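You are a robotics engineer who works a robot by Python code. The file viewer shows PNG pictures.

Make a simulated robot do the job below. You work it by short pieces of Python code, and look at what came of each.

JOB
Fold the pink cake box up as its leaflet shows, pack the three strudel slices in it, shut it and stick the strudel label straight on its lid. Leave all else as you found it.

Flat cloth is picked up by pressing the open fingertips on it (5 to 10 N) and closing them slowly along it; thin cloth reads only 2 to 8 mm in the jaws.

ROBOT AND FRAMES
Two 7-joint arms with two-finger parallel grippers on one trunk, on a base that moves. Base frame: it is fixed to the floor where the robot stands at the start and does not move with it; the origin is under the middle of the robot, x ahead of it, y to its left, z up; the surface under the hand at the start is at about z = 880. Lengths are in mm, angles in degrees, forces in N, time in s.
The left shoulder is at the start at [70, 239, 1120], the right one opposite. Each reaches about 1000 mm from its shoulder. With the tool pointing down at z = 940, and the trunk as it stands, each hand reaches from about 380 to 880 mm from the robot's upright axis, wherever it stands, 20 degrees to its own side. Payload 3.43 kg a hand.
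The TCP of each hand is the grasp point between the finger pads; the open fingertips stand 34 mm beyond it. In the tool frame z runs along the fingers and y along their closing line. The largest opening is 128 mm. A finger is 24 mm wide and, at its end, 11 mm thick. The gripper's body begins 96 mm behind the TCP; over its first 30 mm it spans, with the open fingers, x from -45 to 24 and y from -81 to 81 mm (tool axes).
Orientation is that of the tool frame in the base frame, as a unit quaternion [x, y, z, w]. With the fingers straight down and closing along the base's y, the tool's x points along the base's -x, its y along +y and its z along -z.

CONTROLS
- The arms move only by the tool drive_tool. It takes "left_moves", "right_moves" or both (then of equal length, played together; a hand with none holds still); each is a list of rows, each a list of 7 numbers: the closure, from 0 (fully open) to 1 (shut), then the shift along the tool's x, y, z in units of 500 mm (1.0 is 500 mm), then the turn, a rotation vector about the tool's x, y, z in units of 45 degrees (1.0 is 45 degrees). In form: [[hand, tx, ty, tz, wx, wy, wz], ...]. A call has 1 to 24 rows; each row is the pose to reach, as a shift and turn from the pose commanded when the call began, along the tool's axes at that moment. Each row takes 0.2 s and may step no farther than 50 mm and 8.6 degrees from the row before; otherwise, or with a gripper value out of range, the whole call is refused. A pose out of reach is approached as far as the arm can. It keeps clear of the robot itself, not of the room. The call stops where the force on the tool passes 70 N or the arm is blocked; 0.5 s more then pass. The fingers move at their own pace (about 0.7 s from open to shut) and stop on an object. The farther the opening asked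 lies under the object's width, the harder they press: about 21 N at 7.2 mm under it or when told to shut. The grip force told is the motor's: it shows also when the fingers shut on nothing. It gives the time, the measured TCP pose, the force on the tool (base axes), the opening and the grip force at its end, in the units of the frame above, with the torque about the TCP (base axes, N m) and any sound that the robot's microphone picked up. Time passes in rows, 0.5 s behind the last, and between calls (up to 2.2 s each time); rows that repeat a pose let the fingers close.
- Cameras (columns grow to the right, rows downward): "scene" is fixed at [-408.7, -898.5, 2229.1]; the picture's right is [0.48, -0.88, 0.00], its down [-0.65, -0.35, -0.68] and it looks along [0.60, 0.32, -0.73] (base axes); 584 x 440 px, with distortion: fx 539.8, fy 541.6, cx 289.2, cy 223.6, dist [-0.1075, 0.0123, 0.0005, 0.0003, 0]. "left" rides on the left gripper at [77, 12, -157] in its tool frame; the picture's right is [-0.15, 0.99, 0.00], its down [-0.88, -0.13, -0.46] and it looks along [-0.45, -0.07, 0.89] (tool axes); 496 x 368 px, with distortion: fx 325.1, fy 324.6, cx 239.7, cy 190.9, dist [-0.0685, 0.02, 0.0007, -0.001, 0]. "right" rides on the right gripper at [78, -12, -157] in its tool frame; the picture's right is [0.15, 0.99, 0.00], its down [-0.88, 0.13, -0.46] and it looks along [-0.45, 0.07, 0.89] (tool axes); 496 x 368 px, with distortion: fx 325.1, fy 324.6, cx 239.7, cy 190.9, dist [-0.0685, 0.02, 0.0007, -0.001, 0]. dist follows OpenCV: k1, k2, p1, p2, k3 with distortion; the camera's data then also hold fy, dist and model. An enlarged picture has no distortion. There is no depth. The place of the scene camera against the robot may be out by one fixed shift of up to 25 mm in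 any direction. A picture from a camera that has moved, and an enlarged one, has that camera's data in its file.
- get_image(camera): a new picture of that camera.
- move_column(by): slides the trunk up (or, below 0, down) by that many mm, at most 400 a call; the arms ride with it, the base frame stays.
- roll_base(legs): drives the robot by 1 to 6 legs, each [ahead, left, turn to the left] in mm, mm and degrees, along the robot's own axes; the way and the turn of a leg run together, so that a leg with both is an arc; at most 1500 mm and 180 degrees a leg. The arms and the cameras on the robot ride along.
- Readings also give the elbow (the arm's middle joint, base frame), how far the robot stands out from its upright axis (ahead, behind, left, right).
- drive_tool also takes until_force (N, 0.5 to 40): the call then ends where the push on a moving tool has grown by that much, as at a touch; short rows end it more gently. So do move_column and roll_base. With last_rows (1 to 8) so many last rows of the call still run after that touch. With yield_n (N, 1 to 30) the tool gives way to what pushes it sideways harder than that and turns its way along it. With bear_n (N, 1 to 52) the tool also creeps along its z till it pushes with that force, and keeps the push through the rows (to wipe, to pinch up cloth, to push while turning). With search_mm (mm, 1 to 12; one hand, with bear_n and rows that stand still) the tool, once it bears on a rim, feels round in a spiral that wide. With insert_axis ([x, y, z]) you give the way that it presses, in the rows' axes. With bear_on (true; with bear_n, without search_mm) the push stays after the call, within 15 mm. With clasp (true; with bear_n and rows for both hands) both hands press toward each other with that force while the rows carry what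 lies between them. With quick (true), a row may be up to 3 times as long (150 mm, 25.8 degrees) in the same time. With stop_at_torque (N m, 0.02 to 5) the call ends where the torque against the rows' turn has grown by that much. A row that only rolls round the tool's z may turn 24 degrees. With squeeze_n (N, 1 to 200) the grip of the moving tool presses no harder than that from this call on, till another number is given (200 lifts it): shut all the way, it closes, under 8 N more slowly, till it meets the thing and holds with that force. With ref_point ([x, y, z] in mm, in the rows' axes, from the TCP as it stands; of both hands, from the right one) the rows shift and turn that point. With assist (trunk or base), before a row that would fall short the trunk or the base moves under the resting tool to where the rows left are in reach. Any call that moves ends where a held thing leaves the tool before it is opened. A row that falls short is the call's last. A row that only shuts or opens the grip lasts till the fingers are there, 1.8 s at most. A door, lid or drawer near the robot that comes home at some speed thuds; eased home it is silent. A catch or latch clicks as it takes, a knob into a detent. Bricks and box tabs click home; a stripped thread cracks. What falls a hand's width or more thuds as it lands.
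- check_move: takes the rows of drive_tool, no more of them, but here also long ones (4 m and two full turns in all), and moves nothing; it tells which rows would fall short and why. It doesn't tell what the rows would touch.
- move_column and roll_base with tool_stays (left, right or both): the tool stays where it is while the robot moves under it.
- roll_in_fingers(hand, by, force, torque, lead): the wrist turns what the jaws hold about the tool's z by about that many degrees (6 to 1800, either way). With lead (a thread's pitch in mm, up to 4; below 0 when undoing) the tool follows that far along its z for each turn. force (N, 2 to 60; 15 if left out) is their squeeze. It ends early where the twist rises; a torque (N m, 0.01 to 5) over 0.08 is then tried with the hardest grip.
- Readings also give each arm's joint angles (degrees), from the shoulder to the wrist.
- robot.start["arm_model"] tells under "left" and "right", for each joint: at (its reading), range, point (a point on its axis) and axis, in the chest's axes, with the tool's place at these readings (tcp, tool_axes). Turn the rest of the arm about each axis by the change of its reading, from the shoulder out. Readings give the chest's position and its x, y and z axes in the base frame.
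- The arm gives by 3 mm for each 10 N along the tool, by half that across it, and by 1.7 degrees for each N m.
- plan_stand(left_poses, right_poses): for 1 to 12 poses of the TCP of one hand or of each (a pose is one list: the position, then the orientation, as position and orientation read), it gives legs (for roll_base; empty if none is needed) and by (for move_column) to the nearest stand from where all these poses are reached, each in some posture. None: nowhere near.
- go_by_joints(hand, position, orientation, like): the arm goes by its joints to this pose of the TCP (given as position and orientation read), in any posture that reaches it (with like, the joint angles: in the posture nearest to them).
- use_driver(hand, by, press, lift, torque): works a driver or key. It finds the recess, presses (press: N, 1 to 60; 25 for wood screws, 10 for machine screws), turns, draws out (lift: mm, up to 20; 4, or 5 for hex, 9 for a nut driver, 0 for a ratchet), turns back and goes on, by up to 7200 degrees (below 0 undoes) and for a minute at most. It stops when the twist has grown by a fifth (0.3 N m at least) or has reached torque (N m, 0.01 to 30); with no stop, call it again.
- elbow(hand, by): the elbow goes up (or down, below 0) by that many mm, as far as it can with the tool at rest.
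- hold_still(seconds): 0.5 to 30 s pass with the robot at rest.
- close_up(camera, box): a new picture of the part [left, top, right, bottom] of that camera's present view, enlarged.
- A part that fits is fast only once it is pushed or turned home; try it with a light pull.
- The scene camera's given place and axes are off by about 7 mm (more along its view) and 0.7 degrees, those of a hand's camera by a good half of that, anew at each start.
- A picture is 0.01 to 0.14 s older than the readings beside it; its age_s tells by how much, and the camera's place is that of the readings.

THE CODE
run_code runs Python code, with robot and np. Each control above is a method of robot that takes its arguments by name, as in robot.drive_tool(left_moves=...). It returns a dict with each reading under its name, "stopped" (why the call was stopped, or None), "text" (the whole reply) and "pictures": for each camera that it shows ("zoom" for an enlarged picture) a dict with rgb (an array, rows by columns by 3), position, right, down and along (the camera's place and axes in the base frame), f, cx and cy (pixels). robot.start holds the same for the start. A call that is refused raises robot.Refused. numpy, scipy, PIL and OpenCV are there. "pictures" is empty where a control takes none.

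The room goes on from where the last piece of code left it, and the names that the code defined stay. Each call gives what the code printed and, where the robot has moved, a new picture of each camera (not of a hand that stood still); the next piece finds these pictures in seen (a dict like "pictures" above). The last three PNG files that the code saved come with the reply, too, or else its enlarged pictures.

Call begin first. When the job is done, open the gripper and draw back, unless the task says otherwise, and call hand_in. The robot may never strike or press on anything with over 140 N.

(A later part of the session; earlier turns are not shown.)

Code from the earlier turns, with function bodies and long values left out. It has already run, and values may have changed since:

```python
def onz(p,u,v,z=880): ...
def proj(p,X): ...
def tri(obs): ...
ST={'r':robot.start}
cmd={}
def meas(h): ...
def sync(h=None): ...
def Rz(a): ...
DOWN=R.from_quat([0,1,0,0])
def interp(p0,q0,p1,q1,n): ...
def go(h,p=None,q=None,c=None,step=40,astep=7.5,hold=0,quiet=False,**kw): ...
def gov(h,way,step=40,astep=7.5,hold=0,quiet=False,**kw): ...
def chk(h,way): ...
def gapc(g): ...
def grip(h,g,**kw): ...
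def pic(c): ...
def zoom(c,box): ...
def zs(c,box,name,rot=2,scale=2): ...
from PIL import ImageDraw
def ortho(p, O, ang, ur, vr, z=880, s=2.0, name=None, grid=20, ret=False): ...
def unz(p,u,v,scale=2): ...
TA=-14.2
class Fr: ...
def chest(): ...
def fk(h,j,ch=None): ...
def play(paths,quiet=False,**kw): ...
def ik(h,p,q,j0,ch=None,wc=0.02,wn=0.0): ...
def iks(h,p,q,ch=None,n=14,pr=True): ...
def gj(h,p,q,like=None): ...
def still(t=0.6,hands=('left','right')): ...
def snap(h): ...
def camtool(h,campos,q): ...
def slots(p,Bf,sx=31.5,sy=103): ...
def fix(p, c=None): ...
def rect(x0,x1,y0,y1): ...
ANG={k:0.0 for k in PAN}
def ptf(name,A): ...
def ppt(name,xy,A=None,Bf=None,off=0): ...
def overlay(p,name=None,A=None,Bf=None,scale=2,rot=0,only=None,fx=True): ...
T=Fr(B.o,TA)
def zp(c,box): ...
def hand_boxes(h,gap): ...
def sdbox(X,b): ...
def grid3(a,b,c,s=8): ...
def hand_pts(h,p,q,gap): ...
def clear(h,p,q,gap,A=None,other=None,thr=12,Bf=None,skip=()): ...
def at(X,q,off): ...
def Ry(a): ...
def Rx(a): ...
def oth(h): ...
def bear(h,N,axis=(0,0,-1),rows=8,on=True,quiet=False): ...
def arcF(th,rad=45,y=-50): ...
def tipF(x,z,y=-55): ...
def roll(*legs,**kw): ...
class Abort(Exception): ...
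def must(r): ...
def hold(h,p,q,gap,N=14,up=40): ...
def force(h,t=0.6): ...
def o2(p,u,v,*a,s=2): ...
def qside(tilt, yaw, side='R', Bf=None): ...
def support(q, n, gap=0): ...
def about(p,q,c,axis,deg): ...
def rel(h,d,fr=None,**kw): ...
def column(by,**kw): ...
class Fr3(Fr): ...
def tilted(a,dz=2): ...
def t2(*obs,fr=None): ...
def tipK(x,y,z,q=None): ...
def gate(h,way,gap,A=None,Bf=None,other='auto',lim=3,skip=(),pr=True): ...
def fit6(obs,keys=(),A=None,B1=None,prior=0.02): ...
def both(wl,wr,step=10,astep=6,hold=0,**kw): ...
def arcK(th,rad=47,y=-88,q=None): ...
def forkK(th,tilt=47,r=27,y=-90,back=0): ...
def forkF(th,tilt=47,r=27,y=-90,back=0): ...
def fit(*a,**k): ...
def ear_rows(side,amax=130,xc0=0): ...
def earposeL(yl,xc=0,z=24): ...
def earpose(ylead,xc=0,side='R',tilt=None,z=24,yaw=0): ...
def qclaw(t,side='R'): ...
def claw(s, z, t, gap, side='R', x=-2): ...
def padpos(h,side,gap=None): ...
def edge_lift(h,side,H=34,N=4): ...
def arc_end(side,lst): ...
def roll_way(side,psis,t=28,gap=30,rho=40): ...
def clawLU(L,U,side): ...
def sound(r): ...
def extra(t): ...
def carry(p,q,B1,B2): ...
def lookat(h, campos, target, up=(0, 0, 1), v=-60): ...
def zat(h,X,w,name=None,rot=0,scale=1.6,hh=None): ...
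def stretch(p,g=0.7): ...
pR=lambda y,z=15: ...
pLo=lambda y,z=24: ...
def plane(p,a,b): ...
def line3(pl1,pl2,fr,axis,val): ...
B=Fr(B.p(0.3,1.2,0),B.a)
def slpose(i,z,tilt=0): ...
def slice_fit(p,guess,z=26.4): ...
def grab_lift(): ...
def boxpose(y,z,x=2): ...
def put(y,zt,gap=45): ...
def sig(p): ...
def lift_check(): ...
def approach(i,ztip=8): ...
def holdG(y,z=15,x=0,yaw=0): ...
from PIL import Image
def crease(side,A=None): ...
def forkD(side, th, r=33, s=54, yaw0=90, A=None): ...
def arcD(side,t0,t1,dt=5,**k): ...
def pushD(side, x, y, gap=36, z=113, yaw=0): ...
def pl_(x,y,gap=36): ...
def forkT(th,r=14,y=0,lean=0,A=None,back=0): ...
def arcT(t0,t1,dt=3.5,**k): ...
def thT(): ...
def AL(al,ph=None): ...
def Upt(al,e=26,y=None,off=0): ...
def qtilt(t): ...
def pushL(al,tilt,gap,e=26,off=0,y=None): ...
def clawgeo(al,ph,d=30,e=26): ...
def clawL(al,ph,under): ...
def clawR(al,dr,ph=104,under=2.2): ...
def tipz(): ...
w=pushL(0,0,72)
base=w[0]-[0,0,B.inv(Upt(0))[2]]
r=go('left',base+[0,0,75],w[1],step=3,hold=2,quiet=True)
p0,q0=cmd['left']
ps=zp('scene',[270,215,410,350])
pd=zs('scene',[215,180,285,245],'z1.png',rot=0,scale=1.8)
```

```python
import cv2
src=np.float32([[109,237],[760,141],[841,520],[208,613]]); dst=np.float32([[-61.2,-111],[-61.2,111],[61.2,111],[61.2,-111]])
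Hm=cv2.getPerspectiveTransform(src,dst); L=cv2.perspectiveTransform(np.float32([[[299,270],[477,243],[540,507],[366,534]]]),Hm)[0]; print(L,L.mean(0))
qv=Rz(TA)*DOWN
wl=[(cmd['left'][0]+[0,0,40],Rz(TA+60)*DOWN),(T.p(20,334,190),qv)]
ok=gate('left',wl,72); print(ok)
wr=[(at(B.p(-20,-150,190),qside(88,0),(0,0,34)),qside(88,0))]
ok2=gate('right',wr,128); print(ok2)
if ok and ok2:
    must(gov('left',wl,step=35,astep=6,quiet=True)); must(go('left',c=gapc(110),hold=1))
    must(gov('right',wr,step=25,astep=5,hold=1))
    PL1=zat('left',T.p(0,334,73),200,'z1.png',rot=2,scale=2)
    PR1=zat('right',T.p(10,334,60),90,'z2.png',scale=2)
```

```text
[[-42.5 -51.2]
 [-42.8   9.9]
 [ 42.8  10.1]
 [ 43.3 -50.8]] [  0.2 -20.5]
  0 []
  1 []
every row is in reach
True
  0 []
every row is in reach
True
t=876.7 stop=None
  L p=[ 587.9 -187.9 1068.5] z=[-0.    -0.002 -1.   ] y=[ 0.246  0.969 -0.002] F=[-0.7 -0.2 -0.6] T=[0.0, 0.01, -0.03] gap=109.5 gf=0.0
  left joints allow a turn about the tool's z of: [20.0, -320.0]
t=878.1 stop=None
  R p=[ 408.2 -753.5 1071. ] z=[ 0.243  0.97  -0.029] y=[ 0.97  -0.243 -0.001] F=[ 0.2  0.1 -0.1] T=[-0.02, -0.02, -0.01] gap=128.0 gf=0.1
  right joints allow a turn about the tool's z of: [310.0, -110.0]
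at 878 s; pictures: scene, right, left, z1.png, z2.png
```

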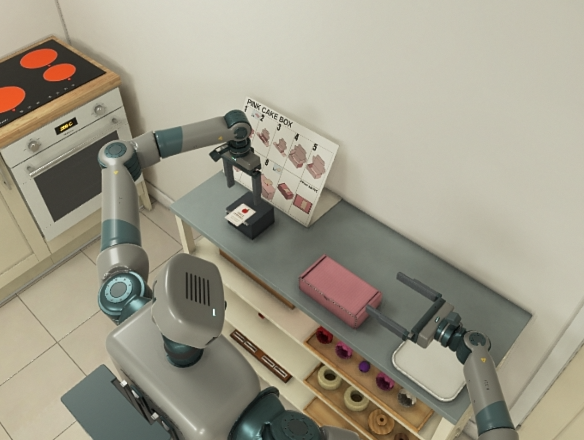

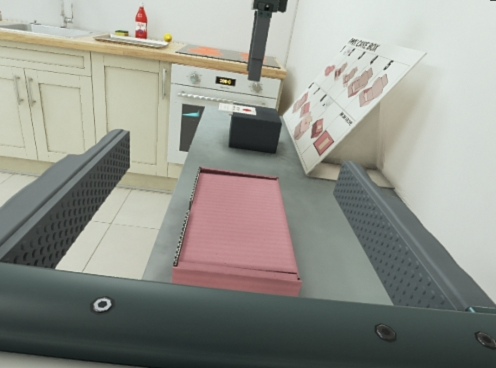

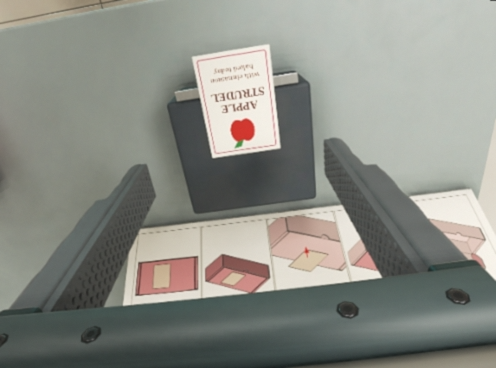

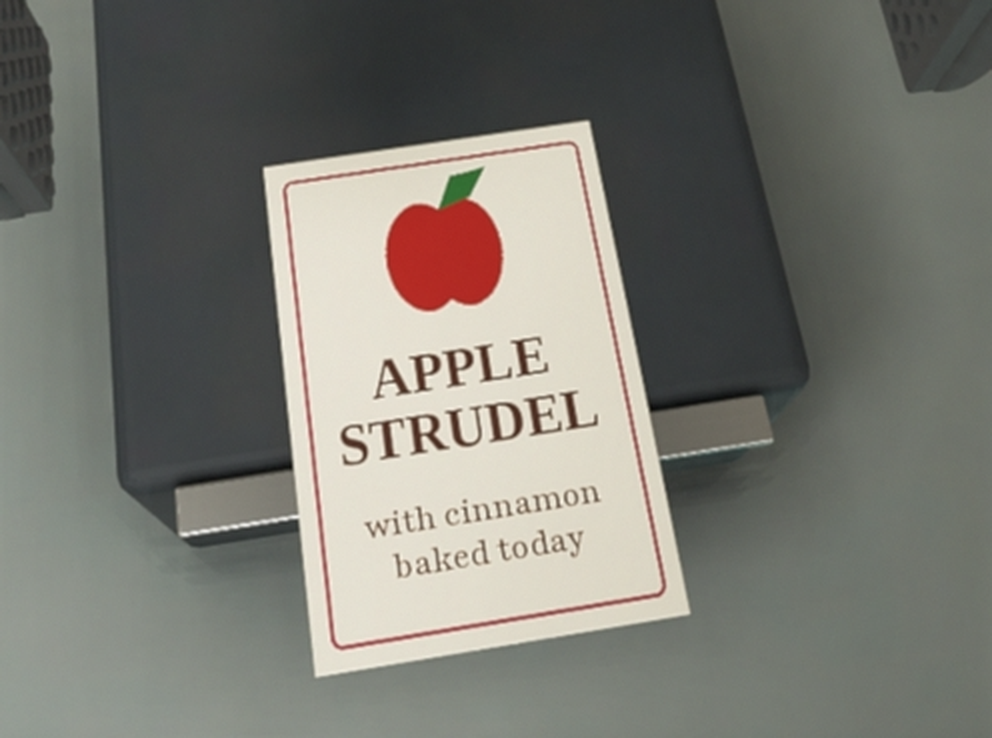

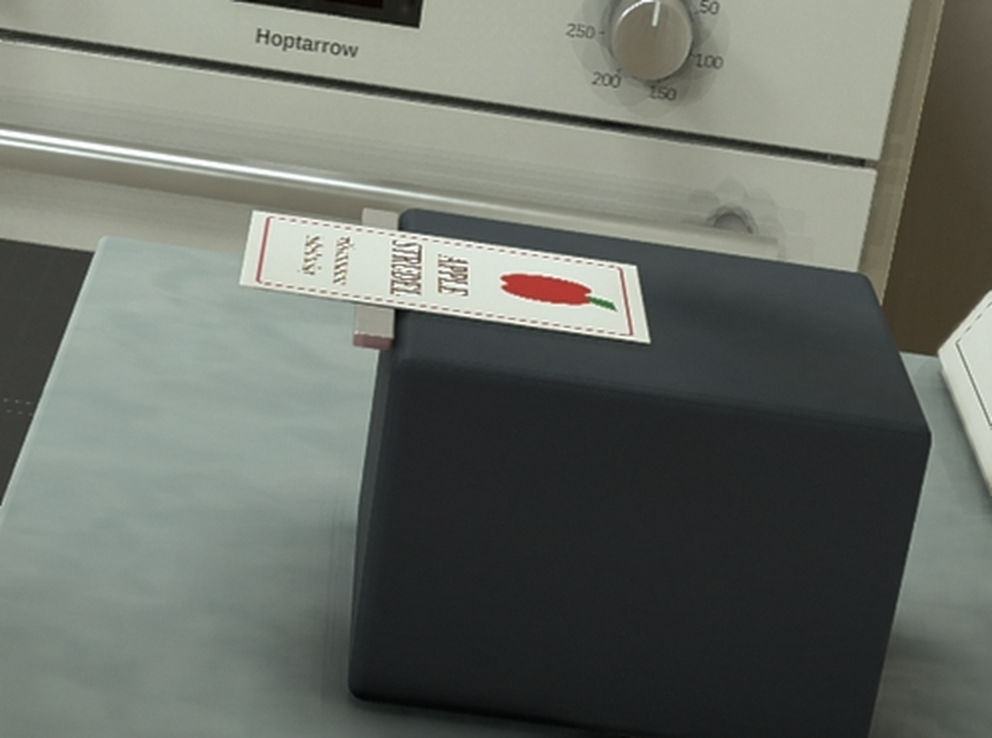

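```python
def uL(U,V): return (PL1,(991-U+.5)/2-.5,(735-V+.5)/2-.5)
def uR(U,V): return (PR1,(U+.5)/2-.5,(V+.5)/2-.5)
def uS(U,V): return (pd,(U+.5)/1.8-.5,(V+.5)/1.8-.5)
C={'farL':(uL(263,167),uR(637,265),uS(440,286)),'farR':(uL(589,121),uR(650,343),uS(597,391)),'frR':(uL(690,614),uR(239,285),uS(371,569)),'frL':(uL(316,677),uR(253,210),uS(212,459)),'barR':(uL(773,441),uR(354,335),uS(492,553))}
LAB={}
for k,o in C.items():
    o=[(fix(p),u,v) for p,u,v in o]
    X=tri(o); X=X[0] if isinstance(X,tuple) else X
    X2=tri(o[:2]); X2=X2[0] if isinstance(X2,tuple) else X2
    LAB[k]=T.inv(X); print(k,T.inv(X),T.inv(X2),[np.round(T.inv(onz(*oo,z=880+73)),1) for oo in o])
```

```text
farL [ 37.4 369.5  78.2] [ 37.8 369.8  78.9] [array([ 39.9, 370.3,  73. ]), array([ 39.9, 393.8,  73. ]), array([ 39.1, 372.3,  73. ])]
farR [ 37.9 309.8  77.6] [ 38.3 310.1  78.2] [array([ 40.3, 309.4,  73. ]), array([ 39.9, 329.4,  73. ]), array([ 39.6, 312.1,  73. ])]
frR [-46.9 308.6  77.1] [-46.5 309.1  77.9] [array([-45.7, 308.4,  73. ]), array([-47.6, 327.3,  73. ]), array([-45.8, 310.4,  73. ])]
frL [-47.6 368.6  77.7] [-47.1 368.8  78.7] [array([-46.4, 369.3,  73. ]), array([-48.1, 391.6,  73. ]), array([-46.7, 370.9,  73. ])]
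barR [-22.2 289.2  76.3] [-22.1 289.6  76.6] [array([-21.1, 288.8,  73. ]), array([-22.5, 302.4,  73. ]), array([-20.6, 290.8,  73. ])]
at 878 s; pictures: none, as the robot has not moved
```

```python
def qlab(yaw,tilt=0,cam='R',a0=None):
    # tool along +x turned by yaw in the label's plane, label's far end dipped by tilt; closing line upright
    a0=TA+0.7 if a0 is None else a0
    return Rz(a0)*Ry(tilt)*Rz(yaw)*Ry(-90)*Rz(90 if cam=='R' else -90)*DOWN
for cam in ('R','L'):
  for yaw in (0,-20):
    q=qlab(yaw,0,cam); print(cam,yaw,T.iv(q.apply([0,0,1])),T.iv(q.apply([1,0,0])))
    print(' pick'); iks('left',at(T.p(-29,339,77.7),q,(0,0,34)),q,n=10)
    q=qlab(yaw,15,cam,B.a)
    print(' place'); iks('left',at(B.p(-23,-20,78),q,(0,0,34)),q,n=10)
```

```text
R 0 [ 1.  0. -0.] [ 0. -1. -0.]
 pick
left [ 24.6  80.2 -73.7 121.9 118.5  59.6  39.5] margin 22 elbow [ 148.9  128.4 1159.4]
left [ -0.5  77.2 -44.3 121.9 118.4  53.5  35.5] margin 22 elbow [ 119.6  131.5 1132.6]
left [  22.1   80.1  -70.9  121.9  -61.5  -59.2 -140.9] margin 22 elbow [ 146.6  128.8 1157.2]
left [ -13.6   15.3   26.8  121.9 -127.5   28.  -117.9] margin 22 elbow [ -38.  -123.5  845.7]
left [-15.4  19.   24.  121.9  47.5 -24.1  69.5] margin 22 elbow [-41.5 -97.  856.2]
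left [  2.4  -5.8  47.8 121.9  61.6 -56.   35.7] margin 17 elbow [  30.2 -291.9  823.2]
 place
left [  9.6   4.9 -47.6 128.7 138.   76.3 -49.7] margin 15 elbow [  90.2 -274.4  831.4]
left [  5.7   1.  -43.2 128.7 -42.2 -71.8 125. ] margin 15 elbow [  57.2 -294.2  826.4]
left [  68.7   16.7 -111.5  128.7  -13.1 -115.  -164.6] margin 0 elbow [ 394.1 -267.  1087. ]
R -20 [ 0.9 -0.3 -0. ] [-0.3 -0.9 -0. ]
 pick
left [ 45.   85.3 -94.4 110.2  87.1  46.   73.5] margin 34 elbow [ 145.2  137.1 1200.3]
left [  -3.4   83.2  -41.4  110.2  -96.6  -39.8 -105.8] margin 34 elbow [ 120.   142.  1176.5]
left [  6.8  84.3 -53.  110.2  84.6  41.7  73.9] margin 34 elbow [ 127.5  140.9 1183.9]
left [ -4.3  14.7  40.4 110.2  87.4 -57.2  30.9] margin 34 elbow [  22.3 -137.2  840.6]
left [  6.4   4.6  52.5 110.2  79.4 -75.2  28.7] margin 28 elbow [  76.1 -221.8  830.3]
left [ -10.3   22.3   33.2  110.3  -86.7   45.3 -149.1] margin 23 elbow [ -1.3 -79.4 862.1]
 place
left [  75.9   28.7 -121.1  133.5  -22.   -89.2 -157.8] margin 11 elbow [ 403.1 -179.3 1138.7]
left [ 11.1  19.1 -42.6 133.5 -15.6 -61.2 129.6] margin 11 elbow [ 125.6 -173.1  850.7]
left [  3.1   8.7 -31.  133.5  -9.2 -57.7 111.5] margin 11 elbow [  57.5 -229.7  826.6]
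left [ 36.   33.3 -73.6 133.4 156.8  72.2 -17.2] margin 7 elbow [ 268.7 -116.9  951.7]
L 0 [ 1.  0. -0.] [-0.  1. -0.]
 pick
left [  67.9   79.1 -122.7  121.9  -60.6  -67.9   44.5] margin 22 elbow [ 189.4  116.7 1192.5]
left [-20.5  65.9 -14.6 121.9 -59.5 -39.7  24.8] margin 22 elbow [  58.7  121.  1068. ]
left [ -14.4   16.9   25.6  121.9   50.6  -26.3 -115. ] margin 22 elbow [ -39.7 -112.1  850. ]
left [-17.8  24.6  19.9 121.9  36.  -19.2 -95.5] margin 22 elbow [-43.2 -59.1 874.5]
left [-23.4  45.2   5.3 121.9 -37.5 -19.6  -9.8] margin 22 elbow [-14.8  55.3 962.2]
left [-19.8  30.   16.1 121.9  18.7 -15.9 -74.9] margin 22 elbow [-40.8 -25.3 894.6]
left [-21.2  34.5  12.9 121.9  -0.2 -15.  -53.4] margin 22 elbow [-35.9   1.2 913.3]
left [-22.8  41.3   8.2 121.9 153.5  17.  156.9] margin 10 elbow [-24.1  36.7 943.4]
 place
left [  5.    0.2 -42.3 128.7 137.8  70.8 124. ] margin 15 elbow [  50.7 -298.4  825.8]
left [ 23.3  14.3 -62.7 128.7 -39.  -89.5 -34.3] margin 15 elbow [ 190.8 -232.5  868.4]
left [ 10.7   5.9 -48.8 128.7 -41.9 -77.5 -48.4] margin 15 elbow [  99.  -269.8  833.4]
L -20 [ 0.9 -0.3 -0. ] [ 0.3  0.9 -0. ]
 pick
left [ -0.8  83.6 -44.4 110.2 -96.2 -40.3  74.1] margin 34 elbow [ 122.2  141.7 1178.7]
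left [ -8.4  82.5 -35.5 110.2 -97.4 -38.6  74.5] margin 34 elbow [ 115.1  142.5 1171.7]
left [ -11.1   81.9  -32.2  110.2   82.1   37.8 -105.3] margin 34 elbow [ 112.   142.8 1168.6]
left [-20.9  40.8  18.9 110.3 -63.7  20.6  19. ] margin 34 elbow [-14.4  36.3 942.5]
left [-25.8  54.1   9.5 110.3  -1.2  10.3 -36.7] margin 34 elbow [   6.2   95.2 1013.5]
left [  65.6   84.8 -116.7  110.2  -91.7  -48.3   73.4] margin 30 elbow [ 154.6  134.5 1208.4]
left [  -8.2   19.5   35.7  110.2   91.1  -49.7 -148.9] margin 23 elbow [   6.2 -100.4  853. ]
left [-24.7  50.5  12.  110.2 154.1 -11.4 166.3] margin 6 elbow [ -1.3  81.7 994.1]
 place
left [ 27.4  30.4 -63.3 133.5 -21.8 -68.6 -26.6] margin 11 elbow [ 227.8 -124.4  915.8]
left [ 14.   21.9 -46.4 133.5 -17.2 -62.5 -45.3] margin 11 elbow [ 146.7 -159.7  861.4]
left [ 14.2  22.1 -46.8 133.4 162.7  62.6 135.1] margin 1 elbow [ 148.4 -158.6  862.4]
at 878 s; pictures: none, as the robot has not moved
```

```python
qb=Rz(TA)*Ry(15)*Rz(170)*DOWN
way=[(T.p(-40,334,230),Rz(TA+85)*DOWN),(T.p(-120,334,260),qb)]
ok=gate('left',way,110); print(ok)
if ok:
    must(gov('left',way,step=35,astep=7,hold=1))
    pb=snap('left'); im=Image.fromarray(pb['rgb']).resize((992,736),Image.LANCZOS); d=ImageDraw.Draw(im)
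    pp=fix(pb)
    for xx in (-906,-1080):
        X=T.p(np.array([[xx,y,-880.] for y in np.linspace(-450,200,8)])); uv=proj(pp,X)*2; d.line([tuple(u) for u in uv],fill=(255,0,0),width=2)
    im.rotate(180).save('back.png')
```

```text
0 []
  1 []
every row is in reach
True
t=884.4 stop=None
  L p=[ 453.9 -153.1 1139.4] z=[-0.252  0.062 -0.966] y=[-0.403 -0.914  0.047] F=[ 0.1  0.1 -0.2] T=[0.03, 0.01, 0.0] gap=109.5 gf=0.1
  left joints allow a turn about the tool's z of: [200.0, -150.0]
at 884 s; pictures: scene, left, back.png
```

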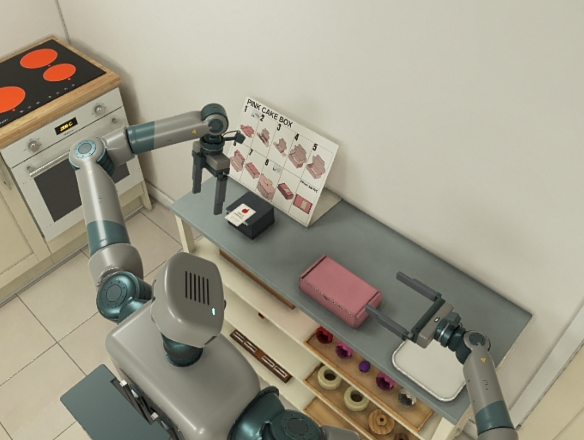

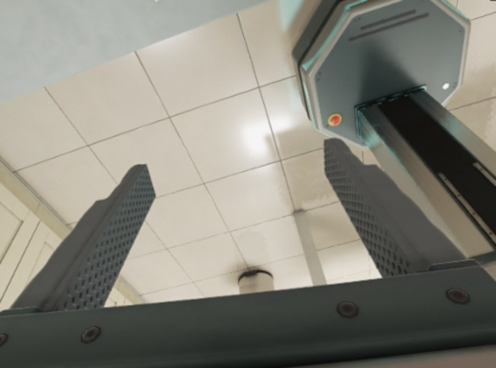

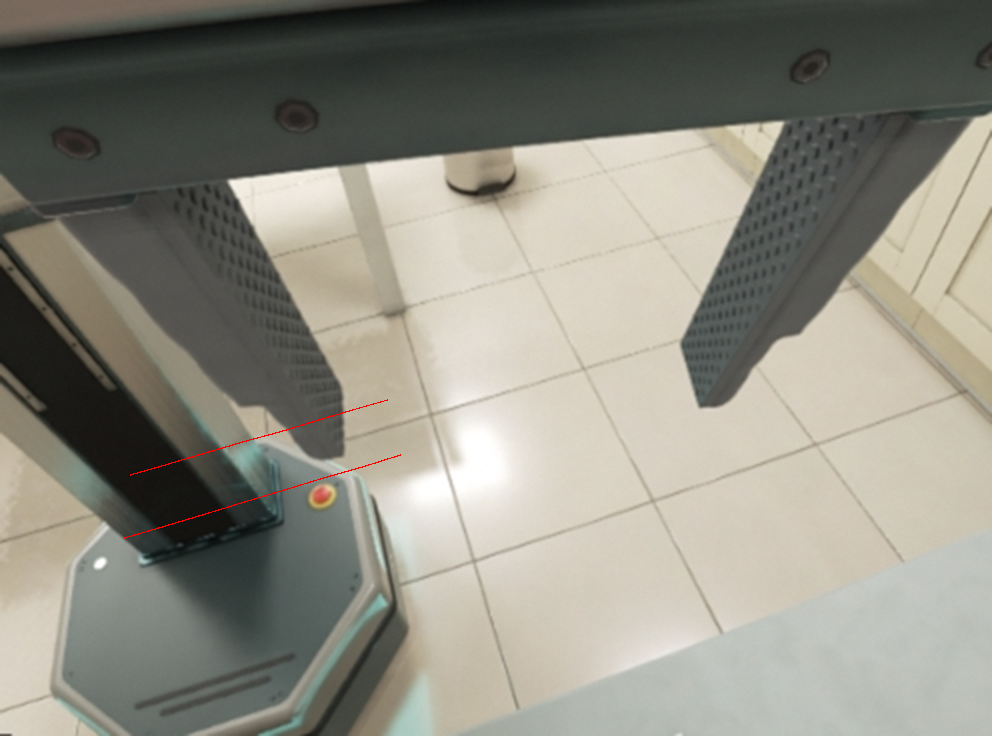

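```python
print(T.inv(onz(pp,298.5,211,z=0)))
must(gov('left',[(T.p(-60,334,260),Rz(TA+90)*DOWN)],step=35,astep=7,quiet=True))
r=roll([-150,0,0]); sync()
print(ST['r']['robot x, y, heading'],ST['r']['chest position'],ST['r']['left_joint angles'])
for cam in ('R','L'):
    q=qlab(0,0,cam); print(cam,' pick'); iks('left',at(T.p(-29,339,77.7),q,(0,0,34)),q,n=12)
    q=qlab(0,15,cam,B.a)
    print(' place'); iks('left',at(B.p(-23,-20,78),q,(0,0,34)),q,n=12)
```

```text
[-1376.9   273.   -880. ]
t=889.5 stop=None
  L p=[ 369.4 -133.  1139.2] z=[-0.001  0.002 -1.   ] y=[-0.97   0.241  0.002] F=[ 0.8 -0.9  1.1] T=[0.02, -0.02, 0.01] gap=109.5 gf=0.1
  R p=[ 265.5 -717.3 1071.4] z=[ 0.244  0.969 -0.029] y=[ 0.97  -0.244 -0.003] F=[0.1 0.3 0.4] T=[-0.02, 0.0, -0.01] gap=128.0 gf=0.0
[-277.4, -442.7, -14.3]
[-277.4, -442.7, -14.3] [-269.5, -445.3, 1254.7] [109.4, 67.6, -96.4, 102.2, -80.5, 99.6, -54.8]
R  pick
left [  4.4  23.6  11.3 102.8  36.5 -21.   77.9] margin 41 elbow [-43.  -71.5 867.6]
left [ 28.7  65.3 -57.9 102.7 127.1  40.2  30.6] margin 37 elbow [  56.1  110.7 1082.9]
left [  51.3   68.   -88.5  102.8  -53.   -49.5 -139.6] margin 32 elbow [  92.8  109.2 1135. ]
left [   6.3   16.9   17.9  102.8 -134.    26.7 -118.1] margin 30 elbow [ -40.7 -116.7  852.9]
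left [ 15.4  -0.5  37.4 102.8  53.2 -45.8  35.1] margin 22 elbow [  -7.9 -246.8  848.1]
left [ 21.6  -7.2  47.4 102.8  52.1 -54.9  26.2] margin 16 elbow [  18.5 -301.   864.5]
left [ 75.8 -12.9 121.5 102.8  19.4 -98.3 -29.5] margin 10 elbow [ 231.3 -393.5 1133.5]
 place
left [ 25.4   5.7 -43.  108.2 -30.7 -68.5 136.6] margin 29 elbow [  57.3 -258.8  877.3]
left [ 20.3  -0.6 -34.9 108.2 -32.1 -63.3 127.3] margin 22 elbow [  16.4 -293.   862.2]
left [  82.7   15.6 -118.7  108.2   -0.6  -91.1 -152.6] margin 19 elbow [ 277.5 -244.  1184.9]
left [ 24.7   5.  -42.  108.2 149.1  67.8 -44.5] margin 15 elbow [  52.5 -262.4  875.1]
left [ 12.6 -15.6 -19.3 108.2 -31.7 -52.  106.2] margin 7 elbow [ -61.9 -379.4  861.5]
L  pick
left [ 50.4  68.  -87.3 102.8 -53.  -49.1  40.1] margin 41 elbow [  91.4  109.5 1133.2]
left [ 31.2  65.9 -61.4 102.8 -53.  -41.4  31.9] margin 41 elbow [  60.6  111.3 1089.6]
left [  7.1  51.  -20.1 102.8 -41.1 -23.2   1.1] margin 41 elbow [ -3.9  72.1 981.2]
left [  4.8  46.  -12.9 102.8 -31.5 -19.3 -13.4] margin 41 elbow [-16.7  51.8 954.6]
left [  3.7  27.8   7.2 102.8  27.1 -18.3 -88.8] margin 41 elbow [-42.  -45.  879.6]
left [  3.3  31.4   3.5 102.8  16.4 -16.6 -74.8] margin 41 elbow [-39.6 -23.3 891.7]
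left [  3.4  38.8  -4.3 102.8 -10.2 -16.  -41.3] margin 41 elbow [-30.6  17.8 921.1]
left [  82.4   -8.1  131.2  102.8   11.7 -101.   140.6] margin 14 elbow [ 253.2 -365.4 1176.4]
left [  4.   43.1  -9.2 102.8 156.1  17.6 156.3] margin 8 elbow [-23.1  38.6 940.3]
 place
left [ 40.9  16.9 -64.7 108.2 -24.4 -79.5 -21.8] margin 36 elbow [ 153.  -204.5  946.9]
left [ 33.2  12.5 -54.3 108.2 -27.8 -74.7 -31.7] margin 35 elbow [ 110.1 -224.3  909.6]
left [ 26.5   6.8 -44.7 108.2 -30.4 -69.5 -41.6] margin 30 elbow [  65.6 -252.7  881.4]
left [ 20.2  -0.7 -34.7 108.3 -32.1 -63.1 -53. ] margin 22 elbow [  15.3 -293.7  861.9]
left [ 19.9  -1.2 -34.1 108.2 147.8  62.7 126.3] margin 16 elbow [  12.3 -296.7  861.1]
left [ 11.  -20.4 -14.9 108.2 -30.5 -48.8 -80.7] margin 3 elbow [ -81.2 -406.8  869.5]
at 889 s; pictures: scene, right, left
```

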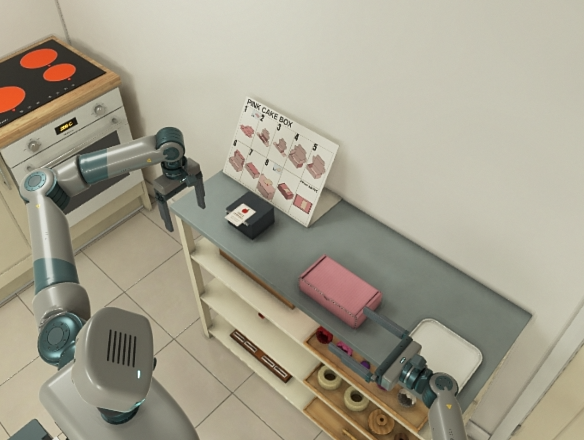

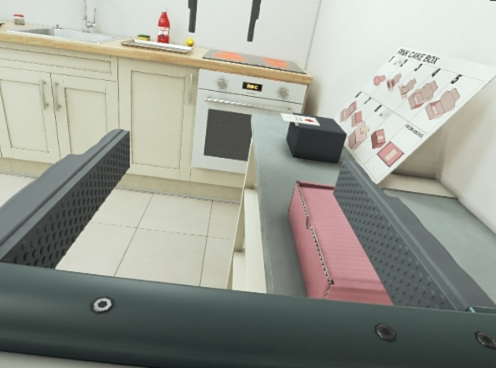

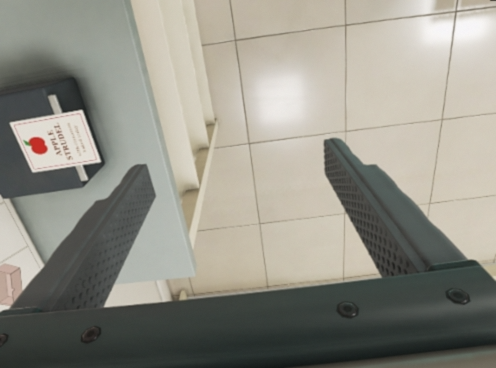

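```python
QP=qlab(0,0,'L')
pre=at(T.p(-160,339,240),QP,(0,0,34))
j,e,m=ik('left',pre,QP,[55,66,-90,105,-53,-49,40],wn=0.3); print(j,e,m)
must(go('left',c=gapc(30),hold=2,quiet=True))
r=gj('left',pre,QP,like=[float(x) for x in j]); print(ST['r']['left_joint angles'],ST['r']['left_elbow'])
```

```text
[ 58.1  91.5 -86.2 135.  -37.7 -50.9  26.3] 1.6026873746277175 8.981573705128397
t=895.3 stop=None
  L p=[ 384.5 -131.6 1119.6] z=[ 0.972 -0.234 -0.   ] y=[-0.    -0.002  1.   ] F=[-0.1 -0.6  0.4] T=[0.01, 0.06, -0.02] gap=29.9 gf=0.1
[59.6, 91.8, -87.5, 135.2, -37.4, -50.6, 26.2]
[59.6, 91.8, -87.5, 135.2, -37.4, -50.6, 26.2] [-26.9, 180.1, 1248.0]
at 895 s; pictures: scene, left
```

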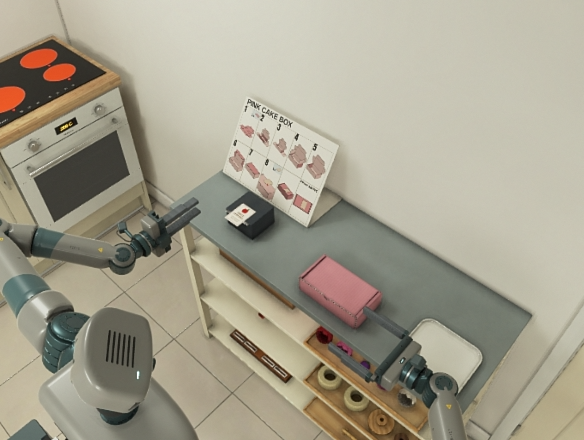

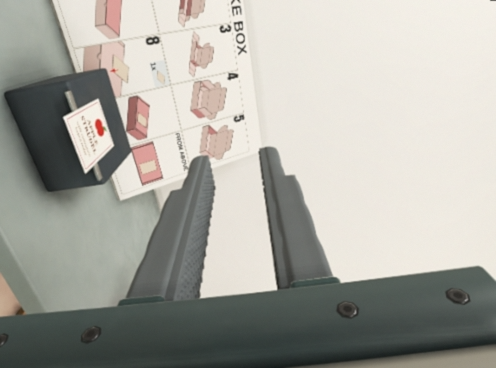

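```python
def pk(x,y=338.9,z=77.7): return at(T.p(x,y,z),QP,(0,0,34)),QP
wl=[pk(-100,z=150),pk(-70)]
ok=gate('left',wl,30); print(ok)
q=qside(86,0); wr=[(at(B.p(-60,0,170),q,(0,0,34)),q),(at(B.p(-40,90,150),q,(0,0,34)),q)]
ok2=gate('right',wr,128); print(ok2)
if ok:
    must(gov('left',wl,step=20,hold=1))
    if ok2: must(gov('right',wr,step=30,astep=5,hold=1))
    PL2=zat('left',T.p(-40,339,78),150,'z1.png',rot=1,scale=2)
    PR2=zat('right',T.p(-40,339,75),100,'z2.png',scale=2)
    print(ST['r']['left_joint angles'])
```

```text
0 []
  1 []
every row is in reach
True
  0 []
  1 []
every row is in reach
True
t=897.8 stop=None
  L p=[ 470.3 -154.9  958.7] z=[ 0.972 -0.234 -0.   ] y=[-0.    -0.002  1.   ] F=[-0.2  0.7  0.4] T=[0.01, -0.02, 0.02] gap=29.9 gf=0.0
  left joints allow a turn about the tool's z of: [220.0, -140.0]
t=901.4 stop=None
  R p=[ 444.2 -516.2 1033. ] z=[ 0.242  0.968 -0.072] y=[ 0.97  -0.242  0.001] F=[ 0.2  0.1 -0.1] T=[0.0, 0.0, 0.01] gap=128.0 gf=0.1
  right joints allow a turn about the tool's z of: [310.0, -90.0]
[48.6, 72.0, -89.3, 109.0, -54.7, -53.2, 40.3]
at 901 s; pictures: scene, right, left, z1.png, z2.png
```

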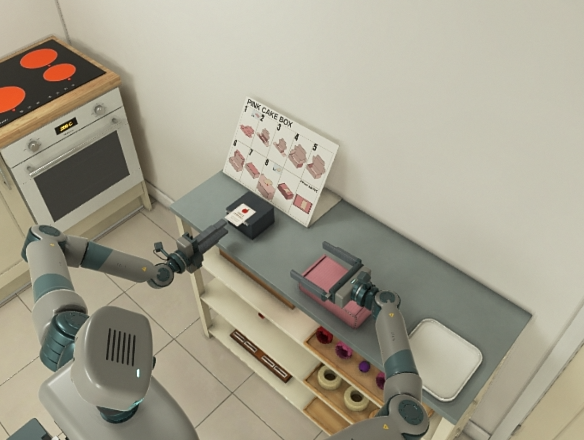

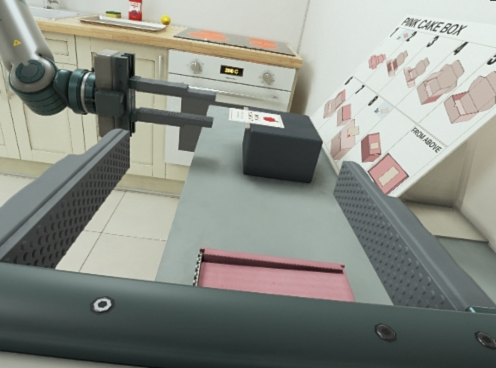

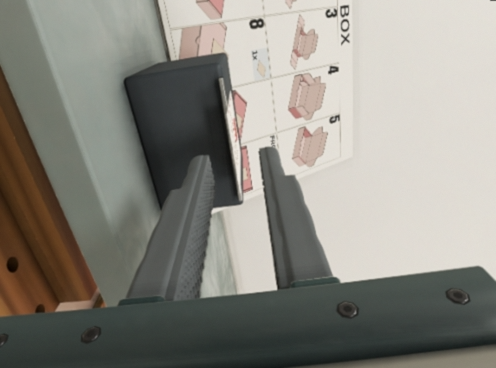

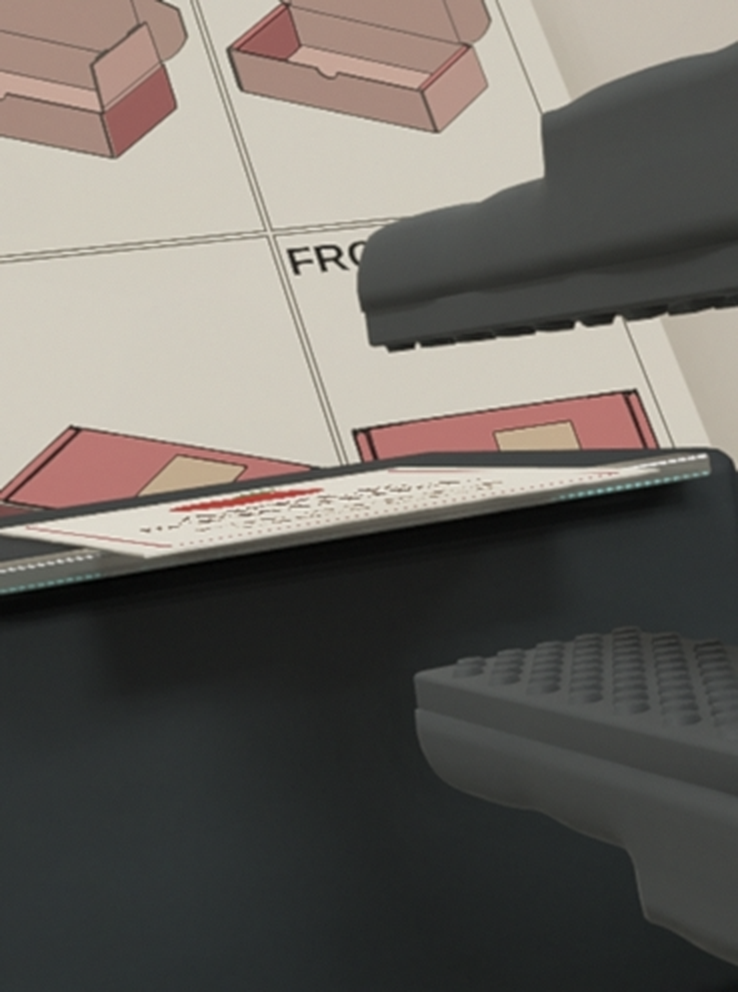

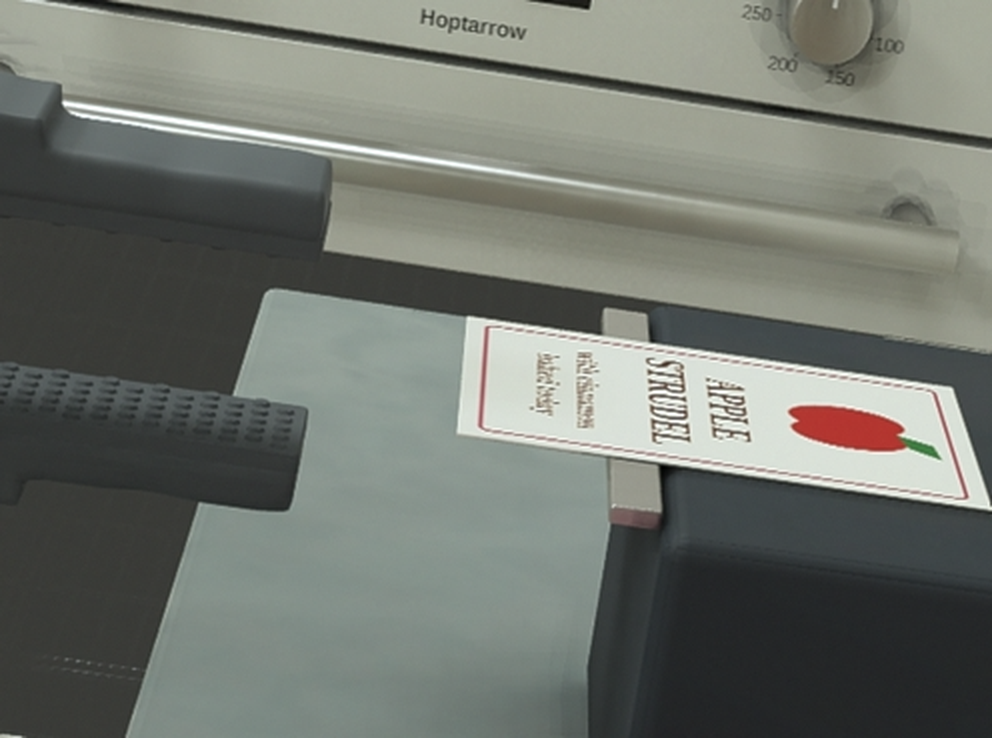

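```python
r=gov('left',[pk(-29.5)],step=5,until_force=2.5); must(r)
must(go('left',c=gapc(10),hold=3,quiet=True))
p,q=meas('left'); print(T.inv(p+q.apply([0,0,34])))
PL3=zs('left',[195,100,275,220],'z1.png',rot=1,scale=2)
PR3=zat('right',T.p(-30,339,75),85,'z2.png',scale=2)
pd3=zs('scene',[205,190,275,245],'z3.png',rot=0,scale=1.6)
```

```text
t=904.4 stop=None
  L p=[ 508.4 -164.3  958. ] z=[ 0.972 -0.234 -0.   ] y=[-0.    -0.002  1.   ] F=[ 0.  -0.2 -0.1] T=[0.01, 0.01, 0.01] gap=29.9 gf=0.1
  left joints allow a turn about the tool's z of: [230.0, -140.0]
[-30.7 338.4  78. ]
at 906 s; pictures: scene, left, z1.png, z2.png, z3.png
```

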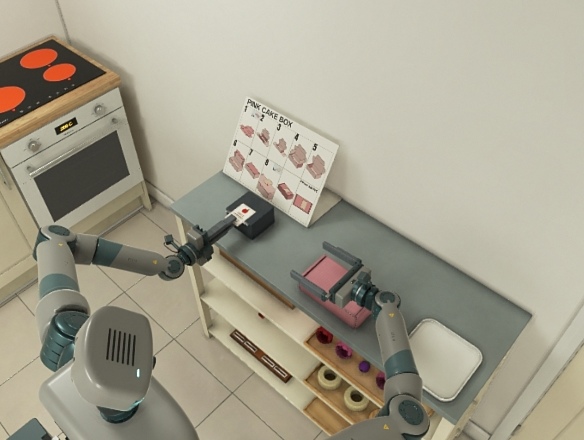

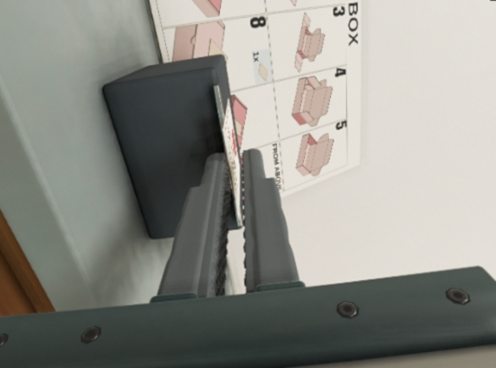

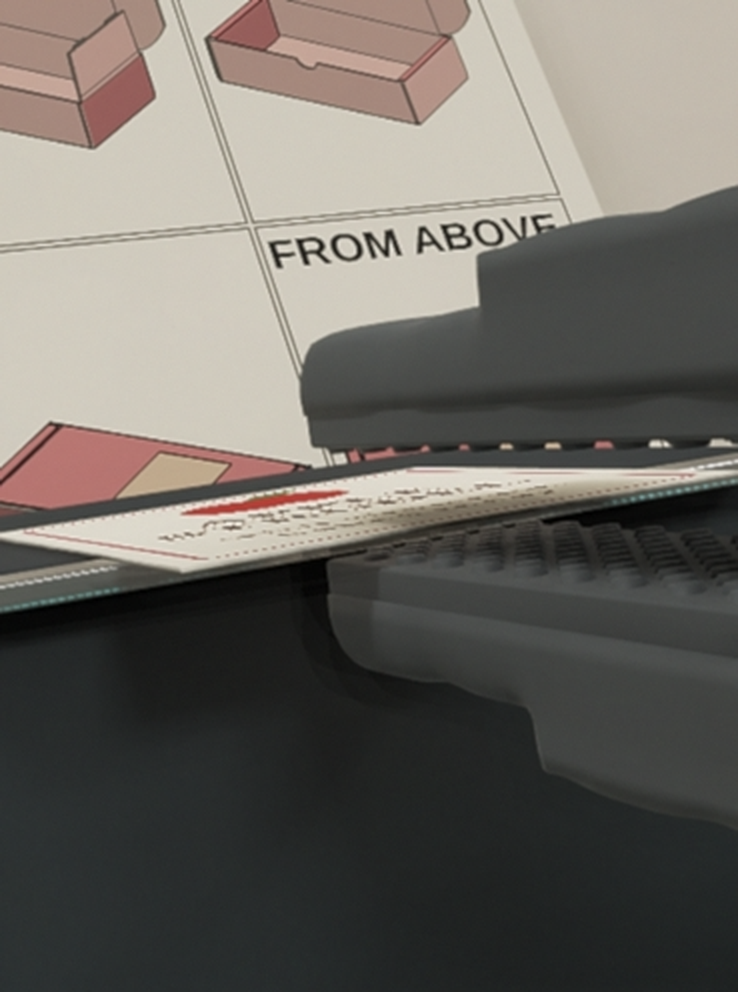

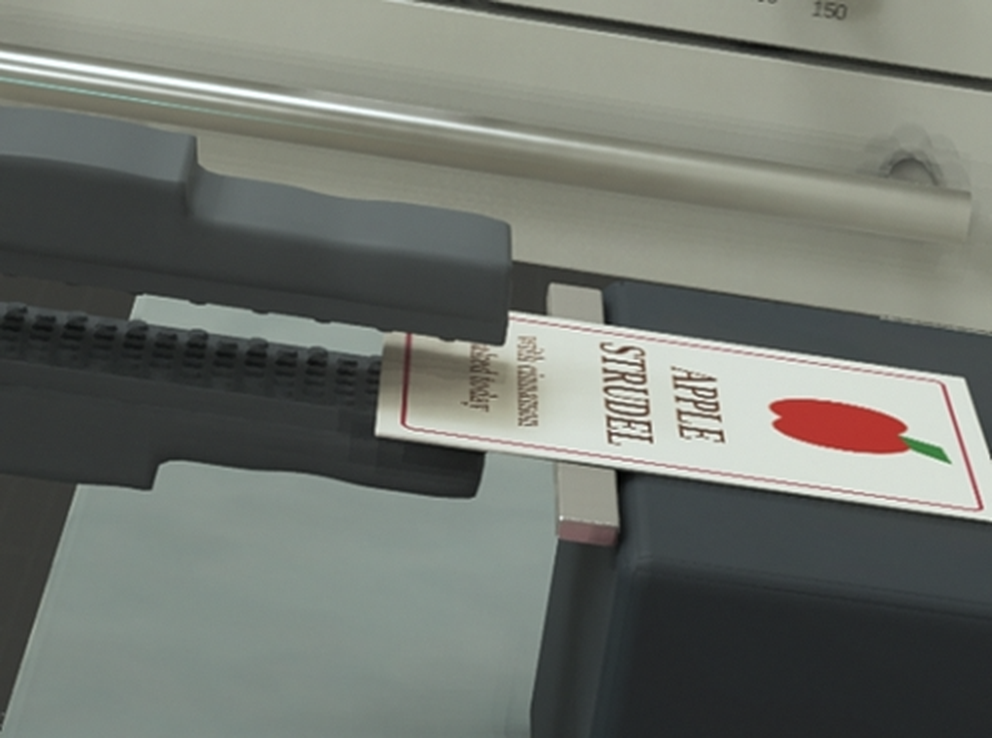

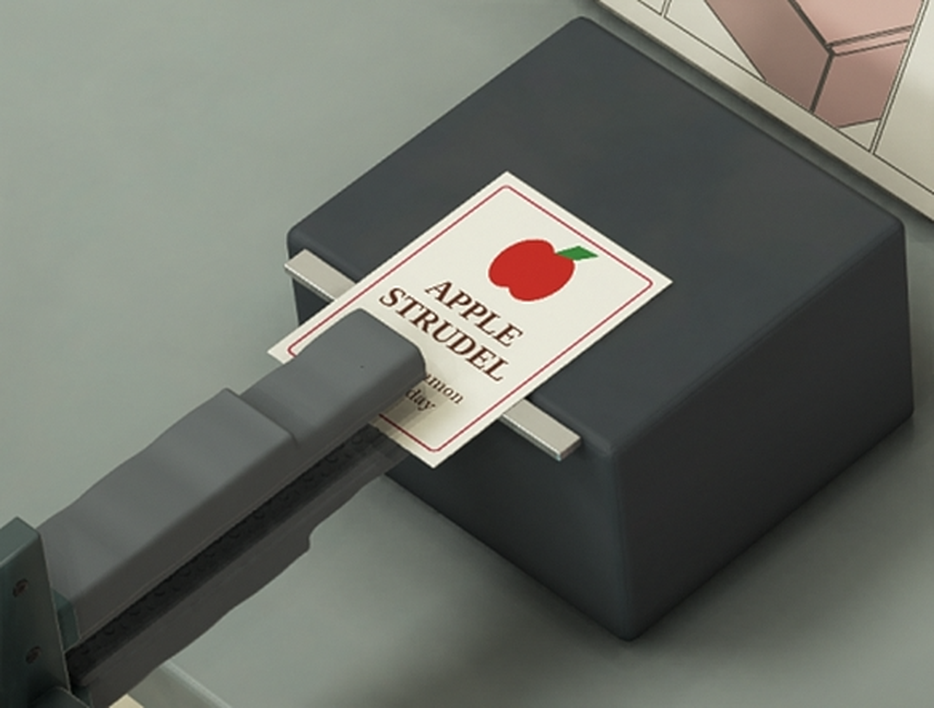

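```python
must(gov('left',[pk(-28.5,y=339.5,z=76.2)],step=1,hold=2,quiet=True))
p,q=meas('left'); print(T.inv(p+q.apply([0,0,34])))
PL3=zs('left',[195,100,275,220],'z0.png',rot=1,scale=1.4)
r=go('left',c=1.0,hold=4)
print(T.iv(B.v(force('left'))))
PL4=zs('left',[195,100,275,220],'z1.png',rot=1,scale=1.4)
PR3=zat('right',T.p(-10,339,75),100,'z2.png',scale=2)
```

```text
[-30.1 337.7  76.4]
t=907.8 stop=None
  L p=[ 509.3 -164.6  956.8] z=[ 0.972 -0.235 -0.001] y=[ 0.001 -0.001  1.   ] F=[0.3 0.3 0.1] T=[-0.02, 0.02, -0.02] gap=0.0 gf=19.4
  left joints allow a turn about the tool's z of: [230.0, -140.0]
[ 1.   0.1 -0.9]
at 908 s; pictures: scene, left, z0.png, z1.png, z2.png
```

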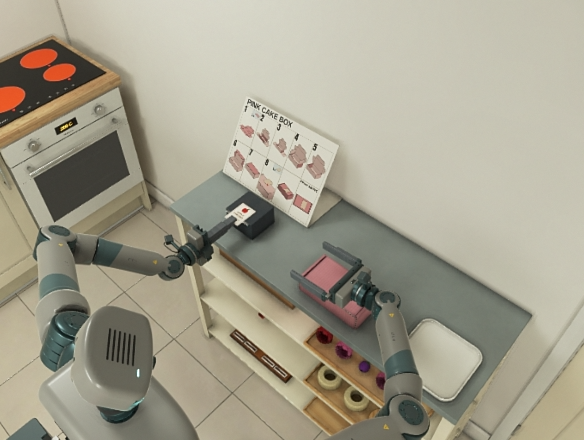

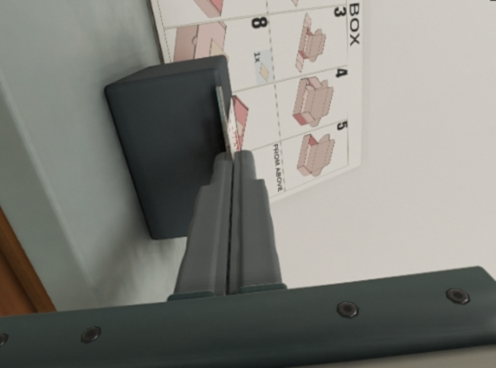

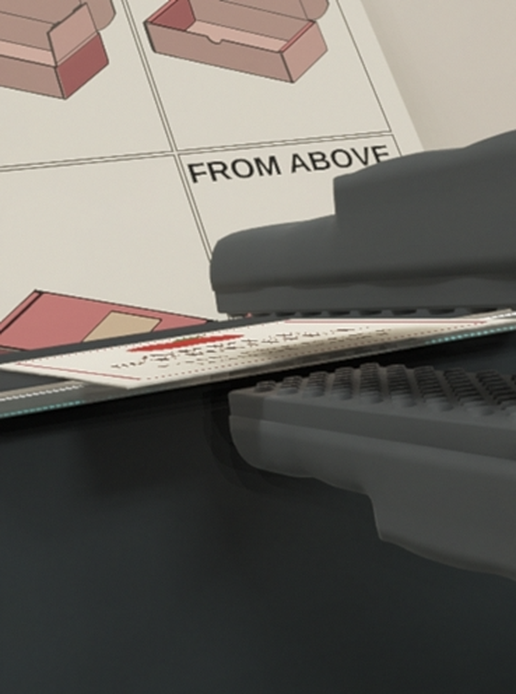

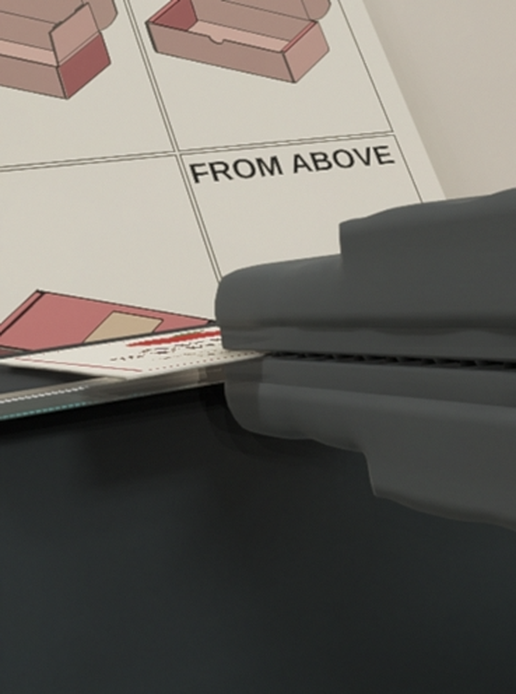

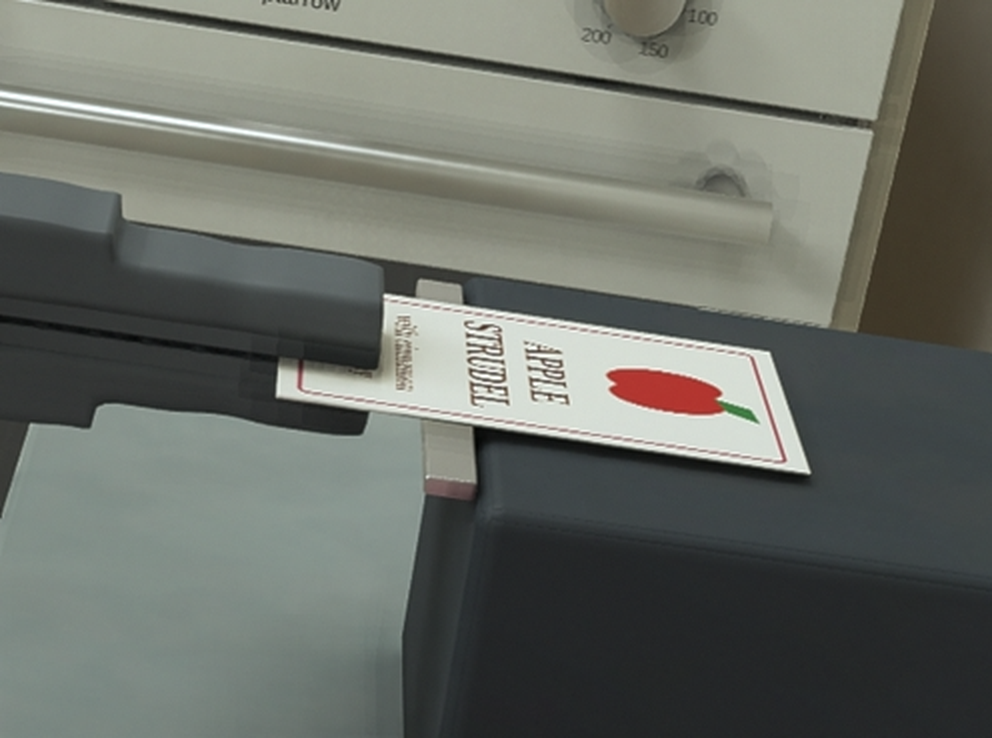

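```python
r=gov('left',[pk(-31,y=339.5,z=80),pk(-38,y=339.5,z=88),pk(-50,y=339.5,z=105)],step=2.5,until_force=6)
PL4=zs('left',[195,70,275,220],'z1.png',rot=1,scale=1.6)
PR3=zat('right',T.p(-30,339,95),110,'z2.png',scale=2)
pd3=zs('scene',[200,180,280,245],'z3.png',rot=0,scale=1.6)
```

```text
t=912.0 stop=None
  L p=[ 488.7 -159.   985.2] z=[ 0.972 -0.235 -0.001] y=[ 0.001 -0.001  1.   ] F=[-0.7 -0.9 -0.2] T=[0.01, 0.0, 0.02] gap=0.0 gf=20.1
  left joints allow a turn about the tool's z of: [220.0, -330.0]
at 912 s; pictures: scene, left, z1.png, z2.png, z3.png
```

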